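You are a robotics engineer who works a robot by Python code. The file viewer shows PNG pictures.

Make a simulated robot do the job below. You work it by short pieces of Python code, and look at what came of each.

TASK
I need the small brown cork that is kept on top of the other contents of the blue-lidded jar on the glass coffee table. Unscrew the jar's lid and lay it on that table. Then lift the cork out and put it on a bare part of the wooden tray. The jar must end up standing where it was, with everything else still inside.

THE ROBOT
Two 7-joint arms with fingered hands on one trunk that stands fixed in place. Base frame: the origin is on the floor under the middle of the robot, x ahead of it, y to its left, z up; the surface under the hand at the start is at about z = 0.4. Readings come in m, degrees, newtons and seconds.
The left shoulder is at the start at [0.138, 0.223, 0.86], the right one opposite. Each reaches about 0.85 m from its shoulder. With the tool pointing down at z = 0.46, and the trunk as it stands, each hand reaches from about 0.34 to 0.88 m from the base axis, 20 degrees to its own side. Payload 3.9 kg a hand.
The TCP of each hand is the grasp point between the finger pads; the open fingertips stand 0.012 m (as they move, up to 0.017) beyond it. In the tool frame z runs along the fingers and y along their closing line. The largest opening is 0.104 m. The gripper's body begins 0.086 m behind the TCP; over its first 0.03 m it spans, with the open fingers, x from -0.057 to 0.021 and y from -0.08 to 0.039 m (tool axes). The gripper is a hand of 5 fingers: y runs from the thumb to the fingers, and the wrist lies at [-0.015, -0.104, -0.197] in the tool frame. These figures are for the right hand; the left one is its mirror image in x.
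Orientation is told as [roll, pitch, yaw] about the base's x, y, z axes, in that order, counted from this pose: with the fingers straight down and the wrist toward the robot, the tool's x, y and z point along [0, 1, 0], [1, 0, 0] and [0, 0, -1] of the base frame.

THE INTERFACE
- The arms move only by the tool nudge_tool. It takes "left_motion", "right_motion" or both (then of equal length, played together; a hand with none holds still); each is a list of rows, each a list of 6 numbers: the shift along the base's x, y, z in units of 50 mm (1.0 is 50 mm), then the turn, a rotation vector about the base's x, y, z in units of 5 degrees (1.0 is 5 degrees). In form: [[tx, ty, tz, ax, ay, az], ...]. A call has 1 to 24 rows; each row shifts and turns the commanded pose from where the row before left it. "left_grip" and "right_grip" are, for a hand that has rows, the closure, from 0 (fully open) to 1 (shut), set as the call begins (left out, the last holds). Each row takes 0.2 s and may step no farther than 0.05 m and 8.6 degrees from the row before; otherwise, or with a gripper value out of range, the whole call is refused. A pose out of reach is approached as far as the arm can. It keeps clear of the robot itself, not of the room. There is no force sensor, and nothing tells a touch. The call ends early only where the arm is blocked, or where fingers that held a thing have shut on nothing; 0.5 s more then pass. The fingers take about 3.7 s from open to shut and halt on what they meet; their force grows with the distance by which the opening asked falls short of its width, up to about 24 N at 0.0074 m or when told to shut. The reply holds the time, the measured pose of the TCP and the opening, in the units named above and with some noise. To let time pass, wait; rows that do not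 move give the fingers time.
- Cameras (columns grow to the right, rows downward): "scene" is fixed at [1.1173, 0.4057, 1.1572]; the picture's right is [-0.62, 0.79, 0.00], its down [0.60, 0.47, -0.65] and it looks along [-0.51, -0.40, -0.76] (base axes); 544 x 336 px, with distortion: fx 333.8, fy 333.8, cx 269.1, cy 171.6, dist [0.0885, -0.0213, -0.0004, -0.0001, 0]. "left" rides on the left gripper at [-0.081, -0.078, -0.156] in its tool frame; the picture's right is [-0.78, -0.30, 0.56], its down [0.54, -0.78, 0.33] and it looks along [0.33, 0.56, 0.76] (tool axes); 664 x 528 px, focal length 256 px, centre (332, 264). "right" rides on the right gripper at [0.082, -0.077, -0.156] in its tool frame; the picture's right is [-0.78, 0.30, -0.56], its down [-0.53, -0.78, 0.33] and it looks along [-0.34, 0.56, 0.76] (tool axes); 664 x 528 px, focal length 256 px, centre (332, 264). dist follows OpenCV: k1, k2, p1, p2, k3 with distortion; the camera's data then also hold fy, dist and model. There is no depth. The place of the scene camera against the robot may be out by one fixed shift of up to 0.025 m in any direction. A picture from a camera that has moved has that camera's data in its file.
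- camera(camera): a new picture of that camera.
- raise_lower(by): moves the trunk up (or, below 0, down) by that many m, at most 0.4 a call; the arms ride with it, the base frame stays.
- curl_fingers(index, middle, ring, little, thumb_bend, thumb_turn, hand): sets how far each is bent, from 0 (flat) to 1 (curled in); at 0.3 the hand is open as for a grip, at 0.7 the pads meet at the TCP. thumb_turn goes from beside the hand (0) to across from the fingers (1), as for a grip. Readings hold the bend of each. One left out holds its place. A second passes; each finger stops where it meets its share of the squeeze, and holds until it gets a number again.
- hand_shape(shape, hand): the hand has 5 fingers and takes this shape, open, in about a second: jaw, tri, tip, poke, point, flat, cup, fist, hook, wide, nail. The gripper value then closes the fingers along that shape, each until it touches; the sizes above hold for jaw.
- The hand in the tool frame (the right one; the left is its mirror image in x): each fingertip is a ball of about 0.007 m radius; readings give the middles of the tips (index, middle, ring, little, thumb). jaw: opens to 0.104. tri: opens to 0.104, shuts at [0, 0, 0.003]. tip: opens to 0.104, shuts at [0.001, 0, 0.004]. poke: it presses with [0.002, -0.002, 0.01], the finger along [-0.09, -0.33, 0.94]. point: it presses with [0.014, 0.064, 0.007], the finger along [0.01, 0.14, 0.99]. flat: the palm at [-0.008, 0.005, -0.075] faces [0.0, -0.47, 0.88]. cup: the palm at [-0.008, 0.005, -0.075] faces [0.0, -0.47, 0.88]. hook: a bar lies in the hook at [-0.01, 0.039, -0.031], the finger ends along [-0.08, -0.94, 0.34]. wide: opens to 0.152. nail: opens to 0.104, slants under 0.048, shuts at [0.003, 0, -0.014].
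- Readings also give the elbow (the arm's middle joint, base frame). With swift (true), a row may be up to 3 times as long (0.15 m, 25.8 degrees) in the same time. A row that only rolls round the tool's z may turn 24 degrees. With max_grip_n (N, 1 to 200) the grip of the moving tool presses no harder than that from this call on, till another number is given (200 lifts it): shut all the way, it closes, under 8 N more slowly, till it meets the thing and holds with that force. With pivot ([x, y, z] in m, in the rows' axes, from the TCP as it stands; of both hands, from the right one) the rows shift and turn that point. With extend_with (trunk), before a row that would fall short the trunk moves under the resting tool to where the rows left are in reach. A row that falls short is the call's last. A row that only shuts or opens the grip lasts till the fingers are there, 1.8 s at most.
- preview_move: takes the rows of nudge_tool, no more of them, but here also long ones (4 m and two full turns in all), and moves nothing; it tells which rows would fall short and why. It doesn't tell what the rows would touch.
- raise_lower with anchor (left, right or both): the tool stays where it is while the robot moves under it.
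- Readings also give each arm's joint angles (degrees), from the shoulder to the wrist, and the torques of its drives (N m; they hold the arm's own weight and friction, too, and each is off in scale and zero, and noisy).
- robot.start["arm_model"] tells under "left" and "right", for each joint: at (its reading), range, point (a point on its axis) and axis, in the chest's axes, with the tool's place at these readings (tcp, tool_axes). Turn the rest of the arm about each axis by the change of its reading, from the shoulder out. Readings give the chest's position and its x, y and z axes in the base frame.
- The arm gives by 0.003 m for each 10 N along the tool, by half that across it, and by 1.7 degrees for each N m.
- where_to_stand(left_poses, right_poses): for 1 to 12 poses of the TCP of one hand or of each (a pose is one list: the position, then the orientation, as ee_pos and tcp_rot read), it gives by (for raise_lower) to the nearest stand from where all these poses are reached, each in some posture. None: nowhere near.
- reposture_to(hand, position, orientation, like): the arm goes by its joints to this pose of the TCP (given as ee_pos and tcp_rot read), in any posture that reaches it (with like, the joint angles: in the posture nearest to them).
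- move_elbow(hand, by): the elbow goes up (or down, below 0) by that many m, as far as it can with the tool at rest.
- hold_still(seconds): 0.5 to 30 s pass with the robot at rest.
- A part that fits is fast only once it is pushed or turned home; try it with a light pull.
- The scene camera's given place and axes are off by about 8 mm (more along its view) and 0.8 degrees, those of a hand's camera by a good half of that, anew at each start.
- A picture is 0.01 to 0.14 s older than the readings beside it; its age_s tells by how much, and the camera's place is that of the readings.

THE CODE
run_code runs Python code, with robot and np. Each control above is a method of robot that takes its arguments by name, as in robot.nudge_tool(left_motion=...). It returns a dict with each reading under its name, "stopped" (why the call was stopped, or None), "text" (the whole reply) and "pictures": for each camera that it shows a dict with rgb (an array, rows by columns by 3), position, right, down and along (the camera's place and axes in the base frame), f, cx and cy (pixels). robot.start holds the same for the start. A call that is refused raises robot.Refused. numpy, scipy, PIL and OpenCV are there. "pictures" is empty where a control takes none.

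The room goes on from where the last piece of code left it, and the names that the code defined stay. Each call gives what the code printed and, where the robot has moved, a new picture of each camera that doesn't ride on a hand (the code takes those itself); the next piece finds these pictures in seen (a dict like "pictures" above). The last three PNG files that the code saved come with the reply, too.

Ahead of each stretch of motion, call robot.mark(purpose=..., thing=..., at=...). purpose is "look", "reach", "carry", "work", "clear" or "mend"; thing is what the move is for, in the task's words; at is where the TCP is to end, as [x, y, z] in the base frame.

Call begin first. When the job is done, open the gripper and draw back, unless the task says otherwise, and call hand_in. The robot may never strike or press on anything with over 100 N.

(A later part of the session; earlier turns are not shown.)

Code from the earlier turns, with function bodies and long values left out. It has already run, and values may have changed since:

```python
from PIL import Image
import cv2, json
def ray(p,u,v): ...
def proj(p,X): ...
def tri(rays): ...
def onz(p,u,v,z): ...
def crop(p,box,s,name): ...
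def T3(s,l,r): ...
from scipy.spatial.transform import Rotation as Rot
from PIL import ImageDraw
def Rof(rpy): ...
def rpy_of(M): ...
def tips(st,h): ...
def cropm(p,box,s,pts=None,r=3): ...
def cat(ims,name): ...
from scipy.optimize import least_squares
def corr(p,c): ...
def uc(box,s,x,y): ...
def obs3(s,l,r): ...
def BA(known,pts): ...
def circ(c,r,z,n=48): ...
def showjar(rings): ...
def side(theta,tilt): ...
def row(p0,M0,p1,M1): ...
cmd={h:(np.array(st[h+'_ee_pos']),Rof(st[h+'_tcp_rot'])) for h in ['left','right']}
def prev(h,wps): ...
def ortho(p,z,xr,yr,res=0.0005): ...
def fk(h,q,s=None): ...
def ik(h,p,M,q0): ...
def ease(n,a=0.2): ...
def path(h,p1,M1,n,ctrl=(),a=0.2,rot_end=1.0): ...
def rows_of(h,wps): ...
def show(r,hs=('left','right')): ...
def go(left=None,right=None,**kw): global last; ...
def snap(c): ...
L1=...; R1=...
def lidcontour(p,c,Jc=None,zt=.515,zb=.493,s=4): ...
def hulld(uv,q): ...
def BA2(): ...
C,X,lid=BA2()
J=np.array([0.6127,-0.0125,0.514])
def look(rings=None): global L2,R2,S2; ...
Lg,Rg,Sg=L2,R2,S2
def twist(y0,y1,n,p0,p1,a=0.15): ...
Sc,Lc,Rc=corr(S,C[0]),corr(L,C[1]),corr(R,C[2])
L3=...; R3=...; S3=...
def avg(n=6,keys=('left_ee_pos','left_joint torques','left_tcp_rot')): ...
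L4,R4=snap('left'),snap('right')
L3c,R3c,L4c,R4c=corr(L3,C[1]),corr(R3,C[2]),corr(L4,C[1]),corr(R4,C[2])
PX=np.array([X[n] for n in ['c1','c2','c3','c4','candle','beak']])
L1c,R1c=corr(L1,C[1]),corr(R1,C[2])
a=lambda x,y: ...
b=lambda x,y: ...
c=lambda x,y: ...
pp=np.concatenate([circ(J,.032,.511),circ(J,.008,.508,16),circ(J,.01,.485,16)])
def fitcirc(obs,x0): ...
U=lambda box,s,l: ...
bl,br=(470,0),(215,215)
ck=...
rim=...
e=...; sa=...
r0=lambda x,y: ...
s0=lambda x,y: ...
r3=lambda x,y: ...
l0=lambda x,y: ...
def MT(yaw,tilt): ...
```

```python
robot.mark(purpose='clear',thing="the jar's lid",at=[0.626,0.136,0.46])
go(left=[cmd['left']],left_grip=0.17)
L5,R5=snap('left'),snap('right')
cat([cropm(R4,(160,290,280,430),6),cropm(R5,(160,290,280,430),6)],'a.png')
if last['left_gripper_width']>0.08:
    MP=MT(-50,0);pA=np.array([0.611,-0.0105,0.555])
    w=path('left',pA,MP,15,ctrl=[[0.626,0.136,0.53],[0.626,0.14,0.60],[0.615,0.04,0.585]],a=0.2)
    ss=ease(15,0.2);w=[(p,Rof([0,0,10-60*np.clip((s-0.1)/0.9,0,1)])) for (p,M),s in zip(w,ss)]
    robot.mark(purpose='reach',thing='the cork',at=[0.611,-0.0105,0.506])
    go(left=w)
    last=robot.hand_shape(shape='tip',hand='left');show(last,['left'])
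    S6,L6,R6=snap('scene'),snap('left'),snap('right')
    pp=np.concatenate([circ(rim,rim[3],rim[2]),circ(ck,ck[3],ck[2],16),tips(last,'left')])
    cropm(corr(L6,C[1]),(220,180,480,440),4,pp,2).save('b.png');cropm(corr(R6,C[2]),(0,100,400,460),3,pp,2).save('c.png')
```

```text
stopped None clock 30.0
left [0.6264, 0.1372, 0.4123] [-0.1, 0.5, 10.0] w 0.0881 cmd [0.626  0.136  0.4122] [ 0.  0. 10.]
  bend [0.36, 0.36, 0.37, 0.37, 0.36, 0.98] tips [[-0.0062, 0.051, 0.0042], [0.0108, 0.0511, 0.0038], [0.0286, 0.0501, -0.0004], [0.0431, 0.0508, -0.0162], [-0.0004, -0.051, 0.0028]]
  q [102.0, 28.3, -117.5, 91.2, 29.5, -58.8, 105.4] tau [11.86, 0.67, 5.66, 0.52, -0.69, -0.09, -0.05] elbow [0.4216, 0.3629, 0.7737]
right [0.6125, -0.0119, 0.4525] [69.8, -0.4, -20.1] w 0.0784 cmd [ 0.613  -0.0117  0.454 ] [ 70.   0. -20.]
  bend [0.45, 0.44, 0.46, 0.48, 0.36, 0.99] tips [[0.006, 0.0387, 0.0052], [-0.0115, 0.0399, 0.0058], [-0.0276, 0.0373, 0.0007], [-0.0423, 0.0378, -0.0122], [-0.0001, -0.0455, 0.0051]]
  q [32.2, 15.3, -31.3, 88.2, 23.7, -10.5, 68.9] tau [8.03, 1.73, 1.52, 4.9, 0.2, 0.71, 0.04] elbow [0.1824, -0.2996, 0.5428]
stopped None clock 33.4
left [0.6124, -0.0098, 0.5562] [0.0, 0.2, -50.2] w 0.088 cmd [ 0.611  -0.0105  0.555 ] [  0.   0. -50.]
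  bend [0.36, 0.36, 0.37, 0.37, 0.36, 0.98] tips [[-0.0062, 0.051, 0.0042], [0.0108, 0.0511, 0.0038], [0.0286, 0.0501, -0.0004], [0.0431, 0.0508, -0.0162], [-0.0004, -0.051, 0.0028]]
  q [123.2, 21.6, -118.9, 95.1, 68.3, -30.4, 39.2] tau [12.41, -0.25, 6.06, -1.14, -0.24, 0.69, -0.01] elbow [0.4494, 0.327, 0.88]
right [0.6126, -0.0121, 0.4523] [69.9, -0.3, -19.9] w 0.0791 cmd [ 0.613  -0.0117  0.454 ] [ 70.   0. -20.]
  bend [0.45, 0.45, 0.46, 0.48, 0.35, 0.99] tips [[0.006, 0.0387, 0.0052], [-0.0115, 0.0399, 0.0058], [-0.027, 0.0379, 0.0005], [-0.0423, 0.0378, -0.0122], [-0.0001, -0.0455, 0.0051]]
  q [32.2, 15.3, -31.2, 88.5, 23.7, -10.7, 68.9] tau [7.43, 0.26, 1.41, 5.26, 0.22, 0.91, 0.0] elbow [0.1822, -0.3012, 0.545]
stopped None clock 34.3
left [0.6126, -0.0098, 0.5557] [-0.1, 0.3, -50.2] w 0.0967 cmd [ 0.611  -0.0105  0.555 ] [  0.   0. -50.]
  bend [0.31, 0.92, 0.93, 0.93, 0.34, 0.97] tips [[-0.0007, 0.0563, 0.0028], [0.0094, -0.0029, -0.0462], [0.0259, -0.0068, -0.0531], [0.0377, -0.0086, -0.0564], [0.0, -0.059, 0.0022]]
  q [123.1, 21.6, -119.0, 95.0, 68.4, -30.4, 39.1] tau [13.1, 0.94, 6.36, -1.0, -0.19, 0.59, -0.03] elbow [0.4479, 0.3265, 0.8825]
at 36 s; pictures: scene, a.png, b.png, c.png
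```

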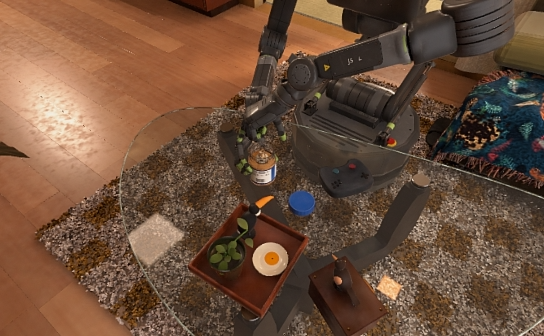

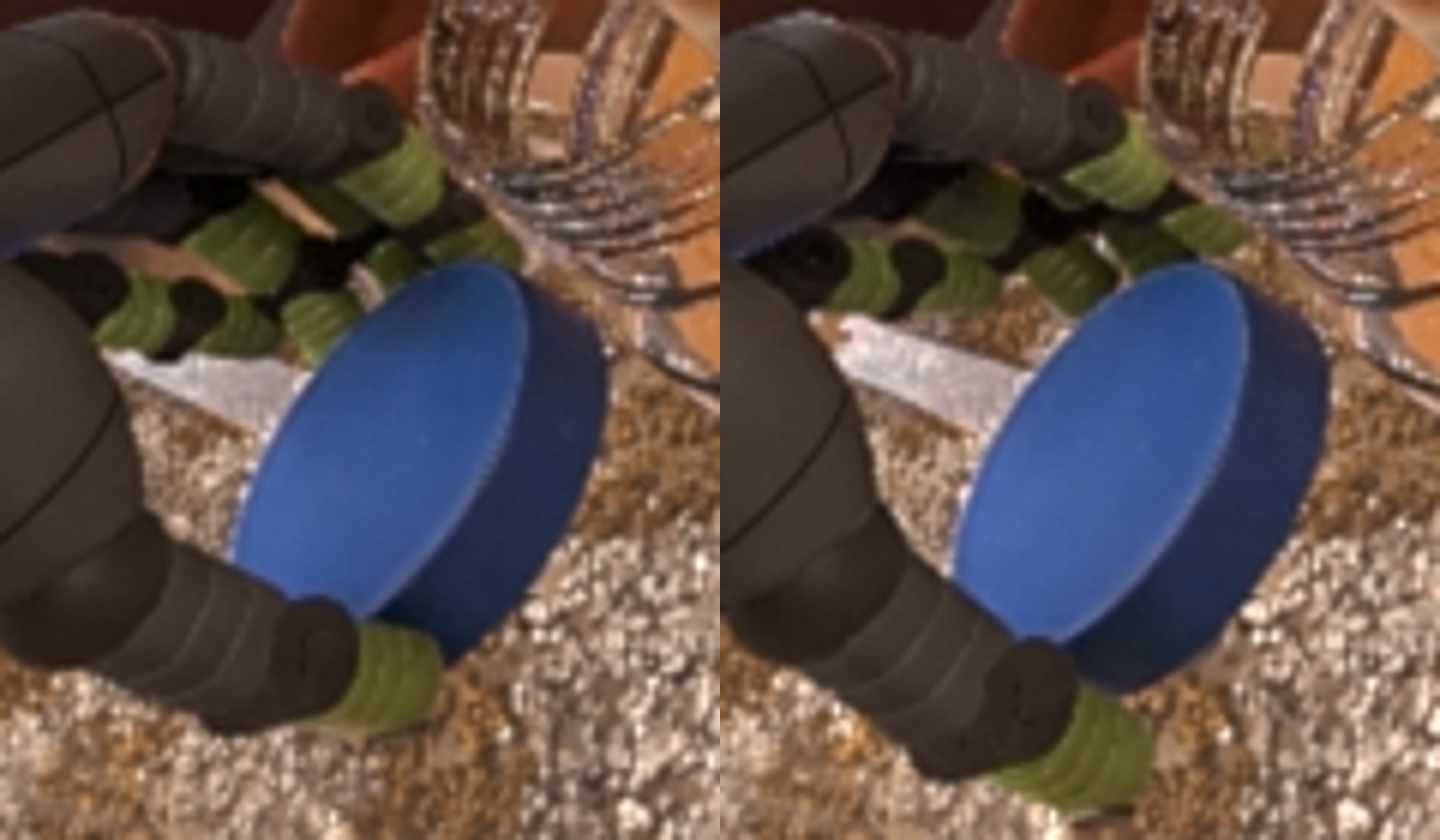

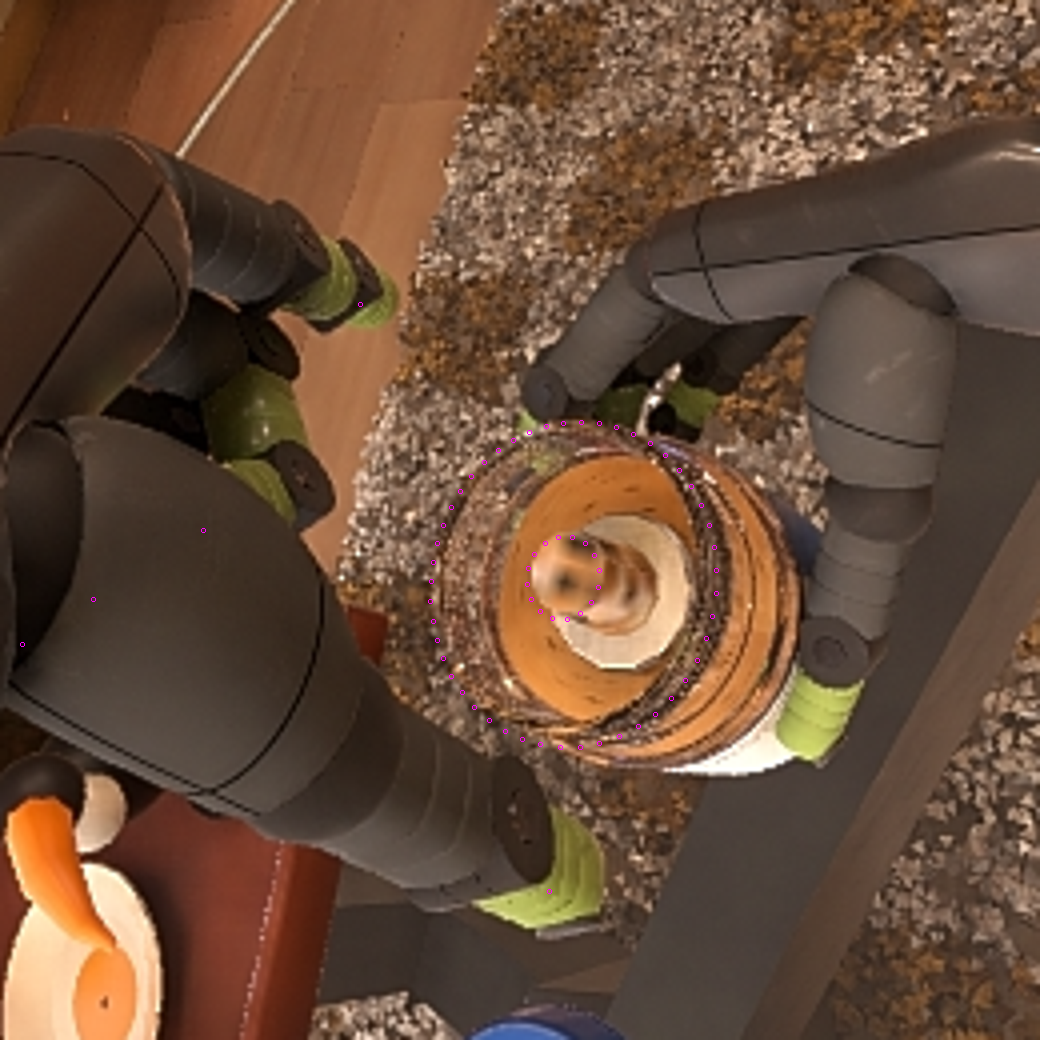

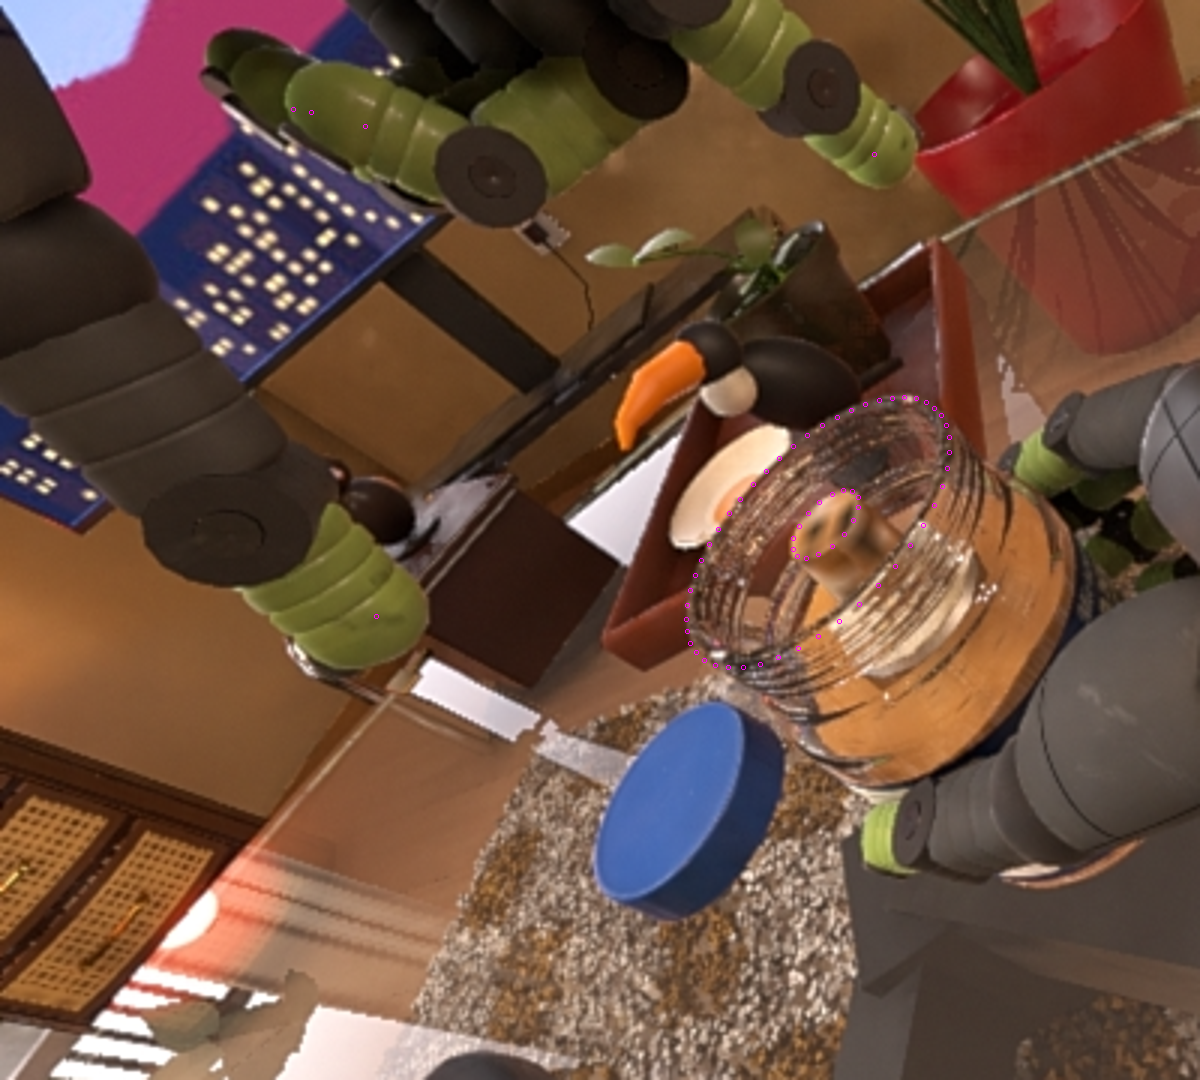

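```python
pB=np.array([0.6098,-0.011,0.528])
go(left=path('left',pB,MP,13,a=0.3),left_grip=0.75)
def planeview(p,org,ey,yr,zr,res=0.0001):
    ys=np.arange(yr[0],yr[1],res);zs=np.arange(zr[1],zr[0],-res);Y,Z=np.meshgrid(ys,zs)
    Q=np.array([org[0],org[1],0])+Y.reshape(-1,1)*ey+Z.reshape(-1,1)*np.array([0,0,1.])
    uv=proj(p,Q).reshape(*Y.shape,2).astype(np.float32)
    im=Image.fromarray(cv2.remap(p['rgb'],uv[...,0],uv[...,1],cv2.INTER_CUBIC));d=ImageDraw.Draw(im)
    for z in np.arange(np.ceil(zr[0]*100)/100,zr[1],.01):
        v=(zr[1]-z)/res;d.text((0,v),'%.2f'%z,fill=(0,255,255))
        for y in np.arange(np.ceil(yr[0]*100)/100,yr[1],.01):
            u=(y-yr[0])/res;d.line([u-4,v,u+4,v],fill=(0,255,255));d.line([u,v-4,u,v+4],fill=(0,255,255));d.text((u,0),'%.2f'%y,fill=(0,255,255))
    return im
def look2():
    global S7,L7,R7
    S7,L7,R7=snap('scene'),snap('left'),snap('right')
    pp=np.concatenate([circ(rim,rim[3],rim[2]),circ(ck,ck[3],ck[2],16),tips(last,'left')[[0,4]]])
    print('tips',tips(last,'left')[[0,4]],'rel cork (tool axes)',(tips(last,'left')[[0,4]]-ck[:3])@MP)
    planeview(corr(R7,C[2]),ck,MP[:,1],(-.06,.06),(.47,.57)).save('a.png')
    cropm(corr(L7,C[1]),(260,230,430,400),6,pp,2).save('b.png');cropm(corr(S7,C[0]),(220,105,310,195),10,tips(last,'left')[[0,4]],2).save('c.png')
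look2()
```

```text
stopped None clock 42.9
left [0.6104, -0.0104, 0.5282] [-0.1, 0.3, -50.2] w 0.026 cmd [ 0.6098 -0.011   0.528 ] [  0.   0. -50.]
  bend [0.59, 0.93, 0.95, 0.96, 0.61, 1.0] tips [[-0.0005, 0.0201, 0.0045], [0.0093, -0.0044, -0.0469], [0.0243, -0.0068, -0.0554], [0.0371, -0.0079, -0.0622], [0.0005, -0.0206, 0.0033]]
  q [119.9, 20.8, -120.0, 93.2, 64.2, -28.7, 41.3] tau [12.42, 1.0, 6.17, -0.52, -0.27, 0.49, 0.06] elbow [0.4503, 0.3237, 0.8638]
right [0.6127, -0.0121, 0.4525] [69.9, -0.4, -20.0] w 0.0788 cmd [ 0.613  -0.0117  0.454 ] [ 70.   0. -20.]
  bend [0.45, 0.45, 0.46, 0.48, 0.35, 0.99] tips [[0.006, 0.0387, 0.0052], [-0.0115, 0.0399, 0.0058], [-0.0276, 0.0381, 0.0007], [-0.0423, 0.0378, -0.0122], [-0.0001, -0.0455, 0.0051]]
  q [32.3, 15.3, -31.3, 88.2, 23.8, -10.4, 68.9] tau [7.39, 0.91, 1.19, 4.99, 0.24, 0.72, 0.03] elbow [0.1834, -0.3012, 0.5434]
tips [[ 0.6229 -0.0261  0.5236]
 [ 0.5976  0.0058  0.525 ]] rel cork (tool axes) [[-0.0008  0.0198 -0.0164]
 [ 0.0004 -0.0209 -0.0178]]
at 43 s; pictures: scene, a.png, b.png, c.png
```

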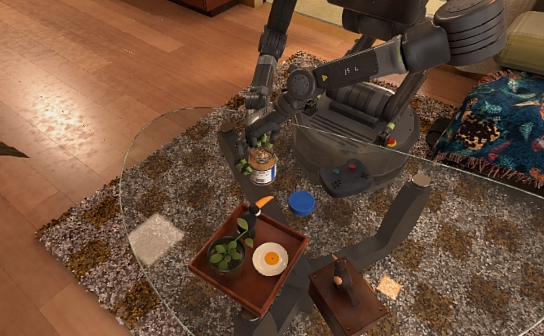

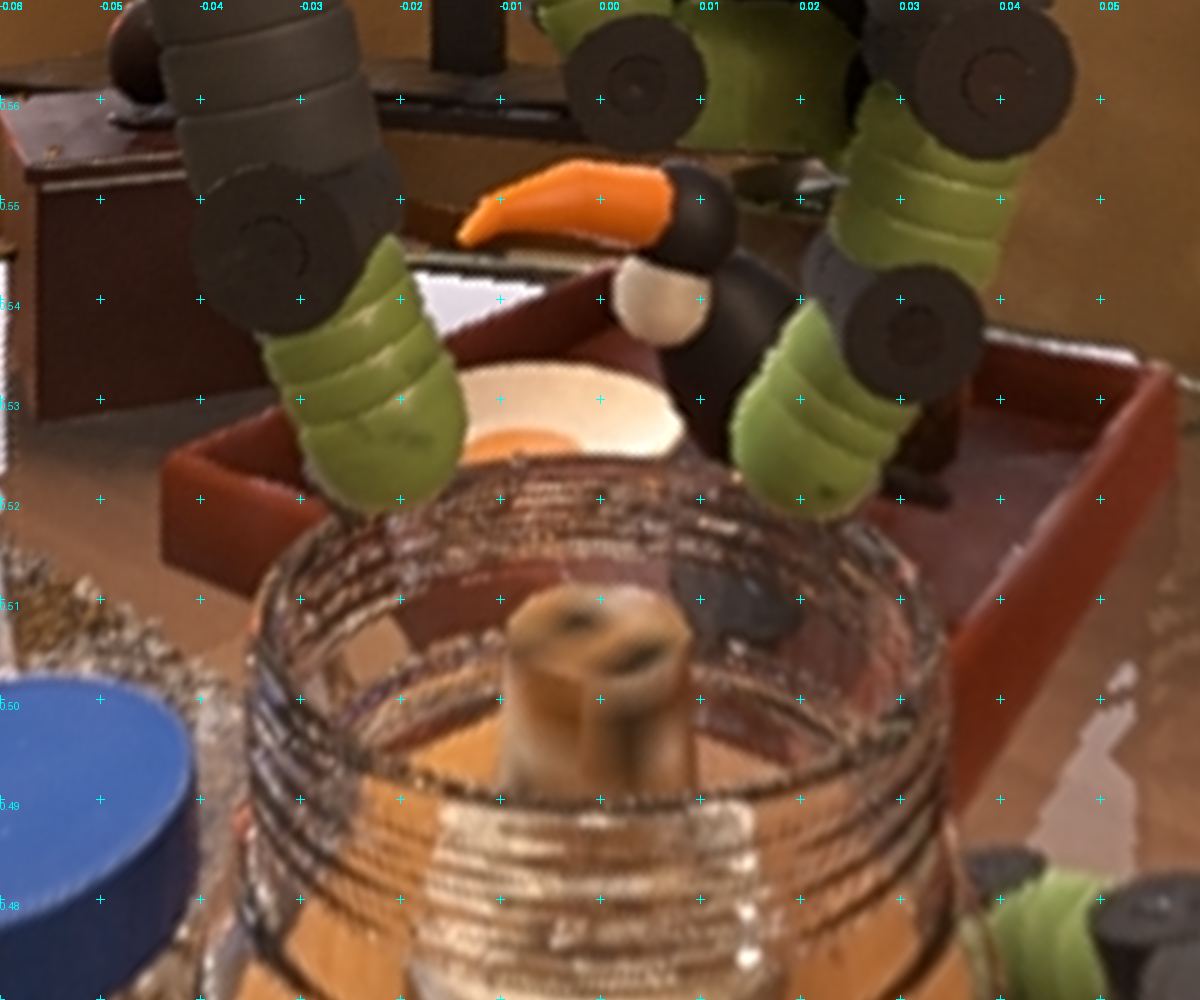

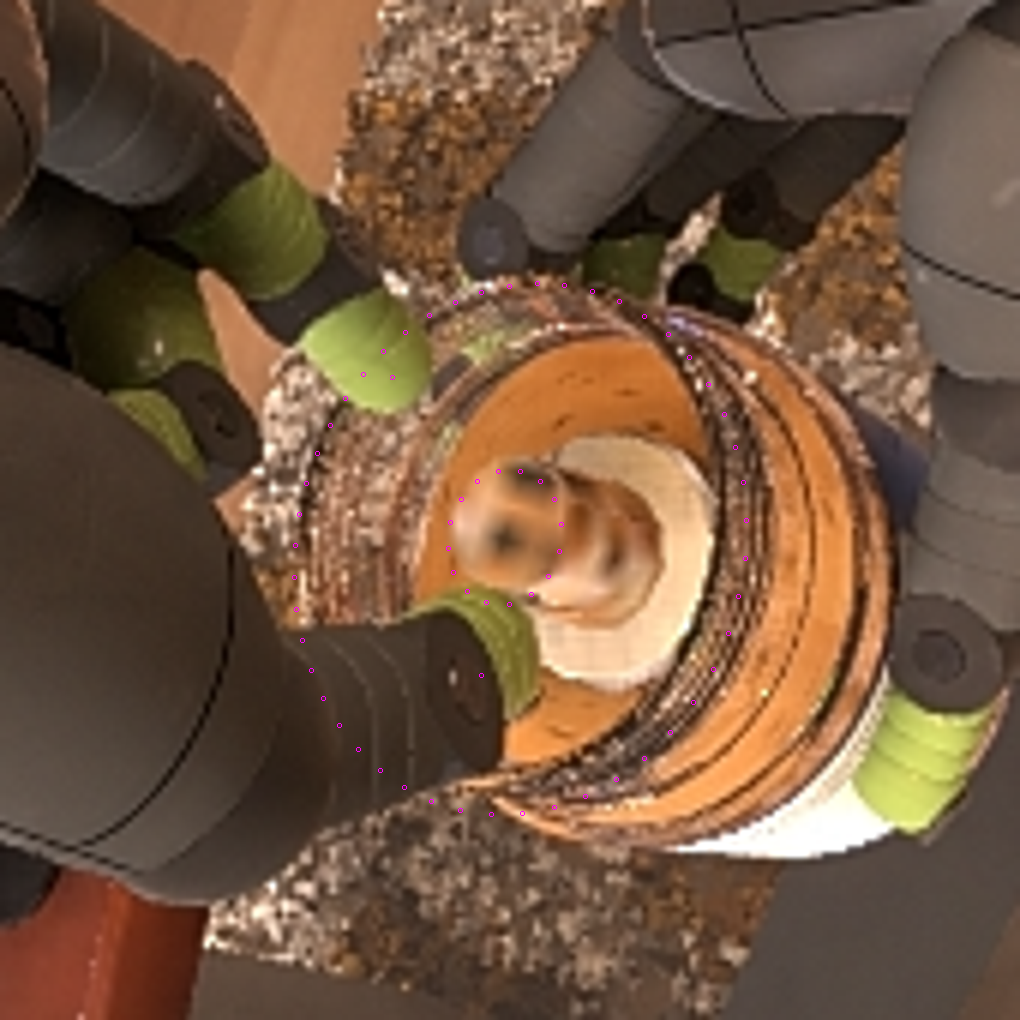

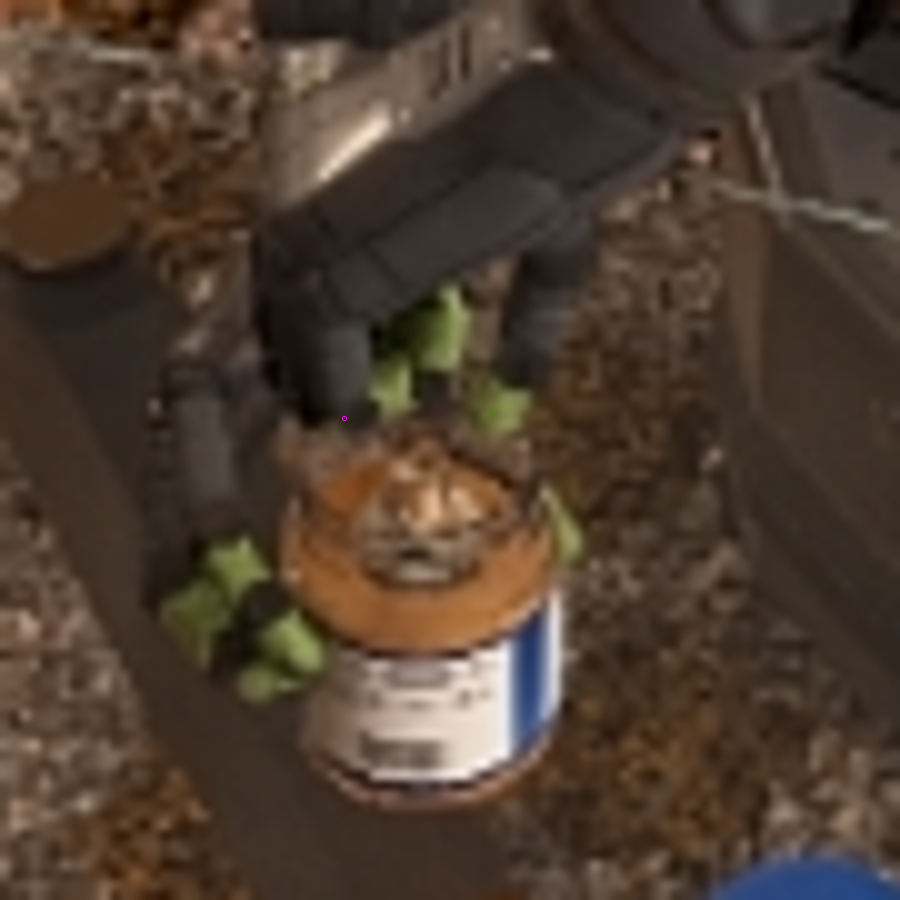

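```python
L7c,R7c=corr(L7,C[1]),corr(R7,C[2])
def ballring(p,c,r,n=24):
    d=c-p['position'];d/=np.linalg.norm(d);u=np.cross(d,[0,0,1.]);u/=np.linalg.norm(u);v=np.cross(d,u);t=np.linspace(0,2*np.pi,n,endpoint=False)
    return c+r*(np.outer(np.cos(t),u)+np.outer(np.sin(t),v))
tp=tips(last,'left')
def ov(p): return np.concatenate([ballring(p,tp[0],.007),ballring(p,tp[4],.008),circ(ck,ck[3],ck[2],24)])
cropm(L7c,(295,265,385,360),11,ov(L7c),2).save('a.png')
uv=proj(R7c,tp[[0,4]]);print(uv)
cropm(R7c,(185,205,305,325),9,ov(R7c),2).save('b.png')
cropm(corr(L6,C[1]),(335,295,405,360),12,circ(ck,ck[3],ck[2],24),2).save('c.png')
```

```text
[[280.2173 233.5432]
 [228.5108 282.3476]]
at 43 s; pictures: a.png, b.png, c.png
```

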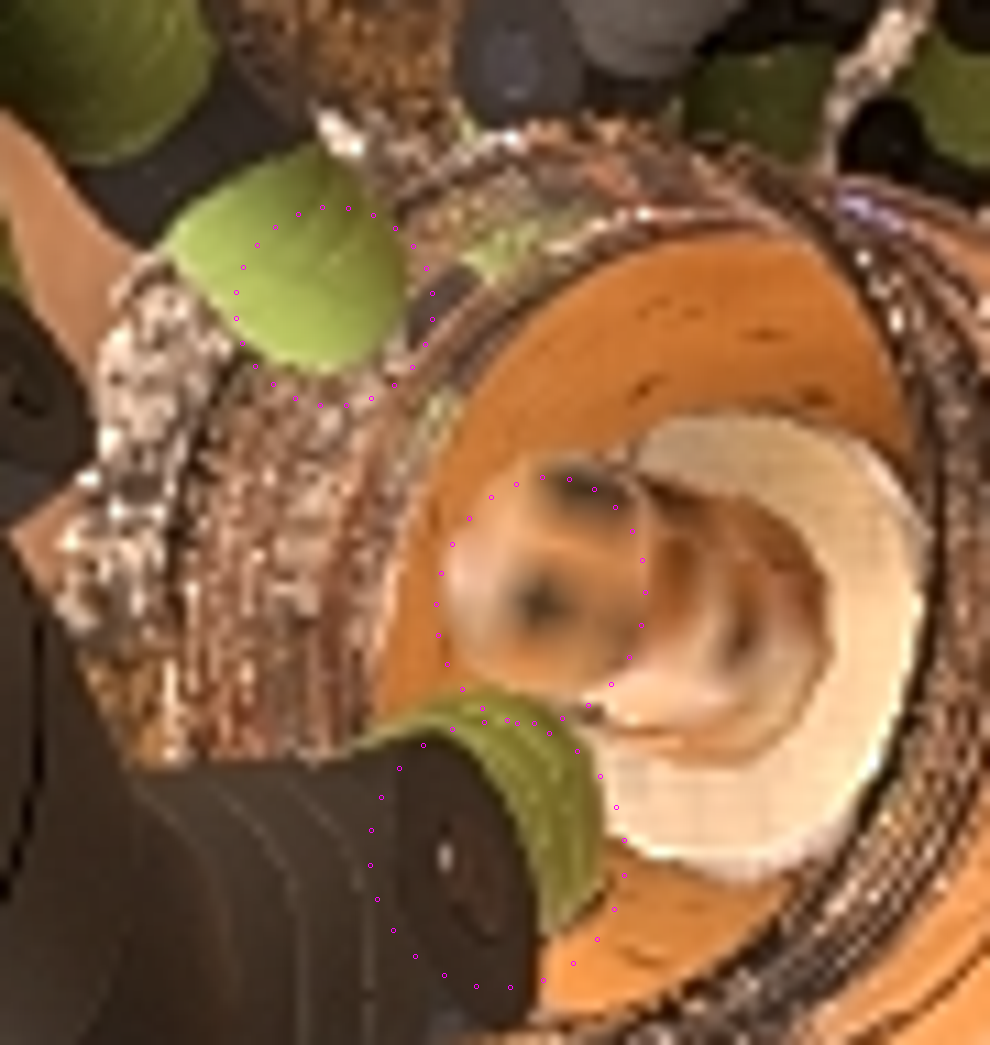

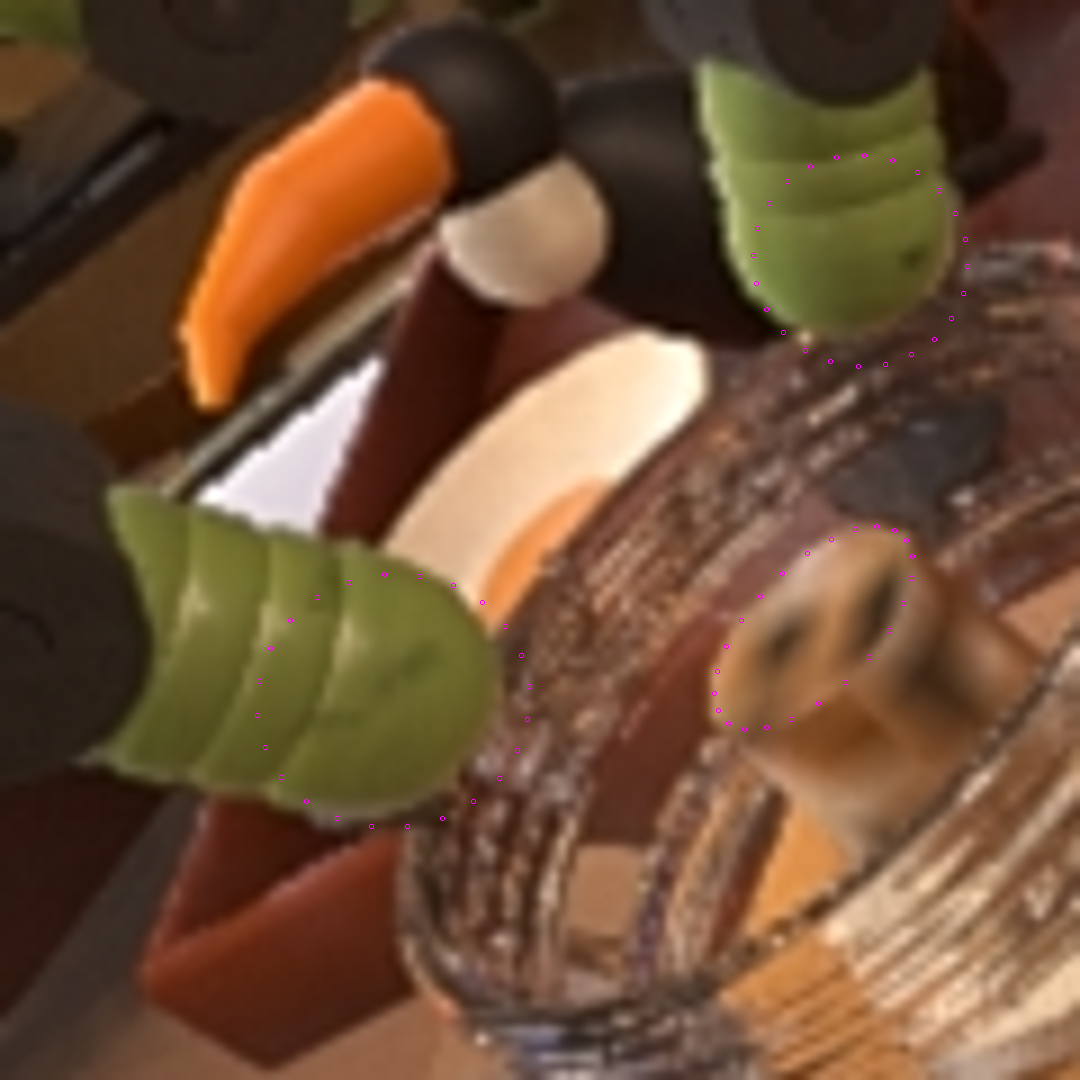

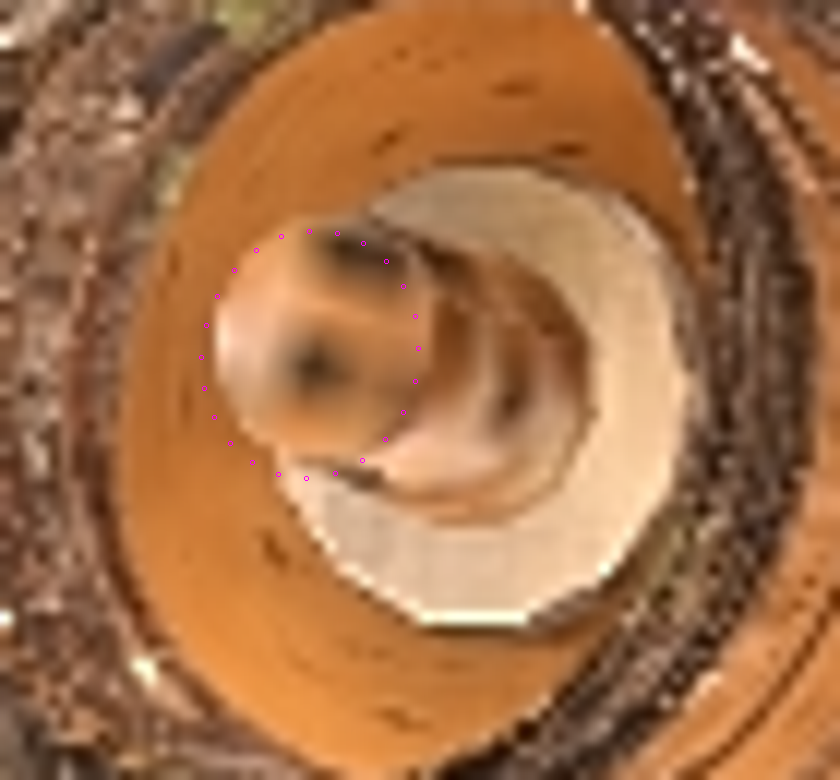

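```python
la=lambda x,y:ray(L7c,*uc((295,265),11,x,y));ra=lambda x,y:ray(R7c,*uc((185,205),9,x,y))
ti=tri([la(309,274),ra(834,225)]);tt=tri([la(478,820),ra(368,680)]);tc=tri([la(549,577),ra(817,634)])
print(ti,tt,tc);print('tips rel cork',(ti[0]-tc[0])@MP,(tt[0]-tc[0])@MP)
dx=-((ti[0]+tt[0])/2-tc[0])@MP[:,0];print('dx',dx)
dx=float(np.clip(dx*0.7,-0.002,0.002))
pC=pB+dx*MP[:,0];pC[2]=0.5135
go(left=path('left',pC,MP,4,a=0.3),left_grip=0.785)
look2()
```

```text
(array([ 0.6223, -0.0272,  0.5275]), [0.0004, 0.0004]) (array([0.5969, 0.0043, 0.5283]), [0.0006, 0.0006]) (array([ 0.6094, -0.0119,  0.5079]), [0.0005, 0.0005])
tips rel cork [ 0.0001  0.0201 -0.0196] [ 0.0008 -0.0204 -0.0204]
dx -0.0004435338412157665
stopped None clock 43.9
left [0.6097, -0.0107, 0.5144] [-0.1, 0.3, -50.2] w 0.0193 cmd [ 0.6096 -0.0112  0.5135] [  0.   0. -50.]
  bend [0.61, 0.93, 0.95, 0.96, 0.63, 1.0] tips [[0.0001, 0.0179, 0.004], [0.0093, -0.0044, -0.0469], [0.0243, -0.0068, -0.0554], [0.0355, -0.0079, -0.0622], [0.0004, -0.0186, 0.0043]]
  q [117.8, 20.6, -119.8, 92.2, 61.9, -28.3, 42.1] tau [12.76, 1.28, 6.16, -0.74, -0.3, 0.57, 0.02] elbow [0.45, 0.3218, 0.8527]
right [0.6127, -0.012, 0.4525] [69.9, -0.4, -20.0] w 0.0789 cmd [ 0.613  -0.0117  0.454 ] [ 70.   0. -20.]
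  bend [0.45, 0.45, 0.46, 0.48, 0.35, 0.99] tips [[0.006, 0.0387, 0.0052], [-0.0115, 0.0399, 0.0058], [-0.0276, 0.0381, 0.0007], [-0.0423, 0.0378, -0.0122], [-0.0001, -0.0455, 0.0051]]
  q [32.3, 15.3, -31.3, 88.2, 23.7, -10.4, 68.9] tau [7.04, 0.81, 1.49, 5.0, 0.21, 0.67, 0.0] elbow [0.1834, -0.3012, 0.5434]
tips [[ 0.6212 -0.0244  0.5103]
 [ 0.5981  0.0039  0.5102]] rel cork (tool axes) [[-0.0009  0.0174 -0.0031]
 [-0.0005 -0.0191 -0.003 ]]
at 44 s; pictures: scene, a.png, b.png, c.png
```

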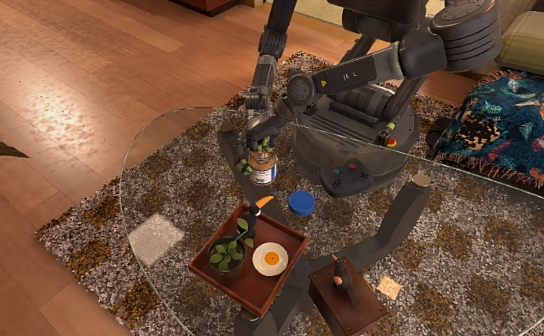

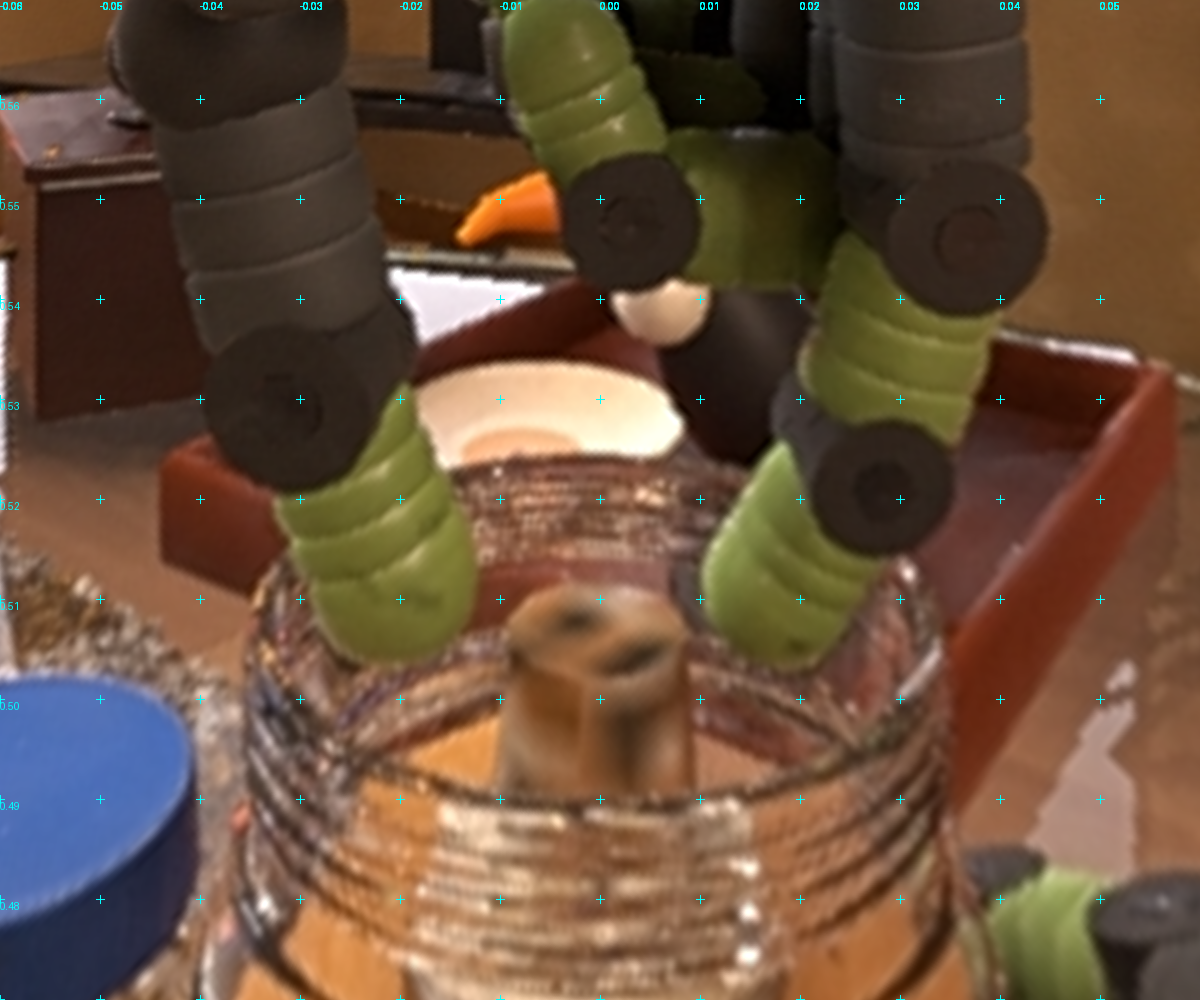

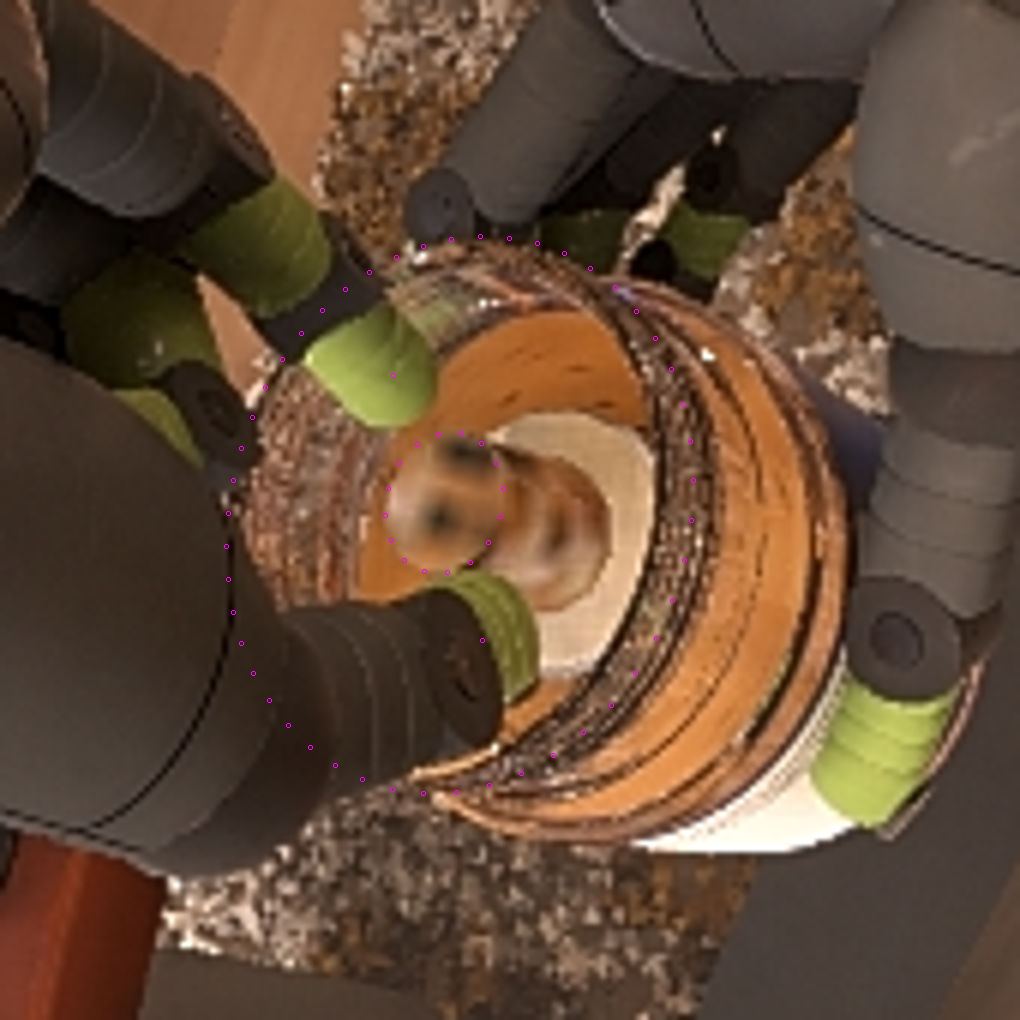

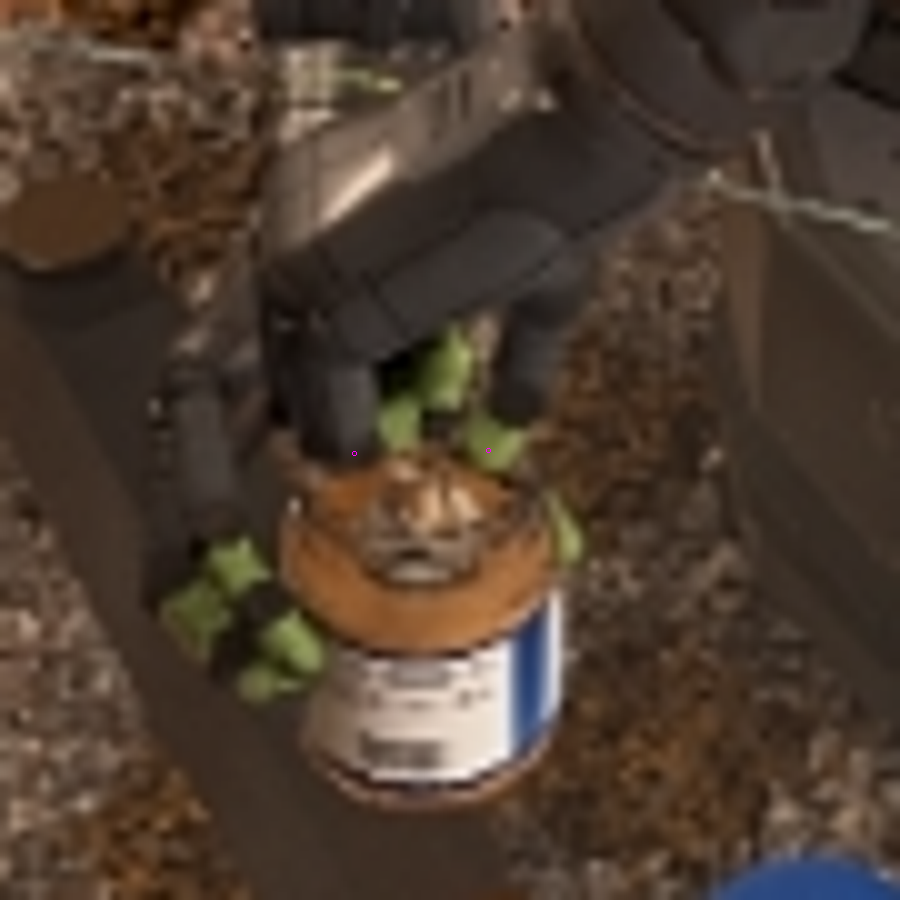

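```python
pG=pC+0.0008*MP[:,1];pG[2]=0.5038
go(left=[(np.array([pG[0],pG[1],z]),MP) for z in (0.511,0.507,0.5038)])
if not last['stopped']:
    go(left=[cmd['left']],left_grip=1.0,max_grip_n=6)
stG=last
look2()
```

```text
stopped None clock 45.0
left [0.6109, -0.0105, 0.5068] [-0.1, 0.1, -50.2] w 0.0215 cmd [ 0.6101 -0.0118  0.5038] [  0.   0. -50.]
  bend [0.63, 0.93, 0.95, 0.96, 0.62, 1.0] tips [[0.0, 0.0163, 0.0044], [0.0093, -0.0044, -0.0469], [0.0243, -0.0068, -0.0554], [0.0355, -0.0079, -0.0622], [0.0004, -0.0186, 0.0043]]
  q [116.4, 20.2, -119.7, 91.0, 60.9, -27.7, 42.1] tau [11.39, 1.19, 4.81, -0.75, -0.26, 0.3, -0.01] elbow [0.4506, 0.3201, 0.8472]
right [0.6127, -0.012, 0.4523] [69.9, -0.2, -20.0] w 0.0789 cmd [ 0.613  -0.0117  0.454 ] [ 70.   0. -20.]
  bend [0.45, 0.45, 0.46, 0.48, 0.36, 0.99] tips [[0.006, 0.0387, 0.0052], [-0.0108, 0.0394, 0.0032], [-0.0285, 0.0393, -0.0003], [-0.0423, 0.0378, -0.0122], [0.0002, -0.0449, 0.0045]]
  q [32.3, 15.4, -31.4, 88.1, 23.9, -10.4, 69.0] tau [7.56, 1.46, 0.93, 5.24, 0.24, 0.68, 0.02] elbow [0.1817, -0.2978, 0.5466]
stopped None clock 46.2
left [0.6102, -0.0103, 0.5051] [-0.1, 0.3, -50.2] w 0.0163 cmd [ 0.6101 -0.0118  0.5038] [  0.   0. -50.]
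  bend [0.65, 0.96, 0.98, 0.99, 0.64, 1.0] tips [[-0.0011, 0.0145, 0.0044], [0.0091, -0.0025, -0.0525], [0.0251, -0.0072, -0.0605], [0.0354, -0.0068, -0.0654], [-0.0006, -0.015, 0.0036]]
  q [116.4, 20.2, -119.8, 91.0, 60.9, -27.8, 42.1] tau [13.29, -0.09, 6.22, -0.35, -0.26, 0.62, -0.03] elbow [0.4506, 0.3201, 0.8472]
right [0.6127, -0.012, 0.4523] [69.9, -0.2, -20.0] w 0.0788 cmd [ 0.613  -0.0117  0.454 ] [ 70.   0. -20.]
  bend [0.45, 0.45, 0.46, 0.48, 0.36, 0.99] tips [[0.006, 0.0387, 0.0052], [-0.0108, 0.0394, 0.0032], [-0.0264, 0.0391, -0.0007], [-0.0423, 0.0378, -0.0122], [0.0002, -0.0449, 0.0045]]
  q [32.3, 15.3, -31.3, 88.2, 23.8, -10.5, 68.9] tau [8.13, 1.27, 1.1, 5.19, 0.28, 0.84, 0.07] elbow [0.184, -0.3012, 0.5425]
tips [[ 0.6186 -0.0221  0.5006]
 [ 0.6001  0.0009  0.5016]] rel cork (tool axes) [[-0.0014  0.014   0.0065]
 [-0.0008 -0.0155  0.0056]]
at 46 s; pictures: scene, a.png, b.png, c.png
```

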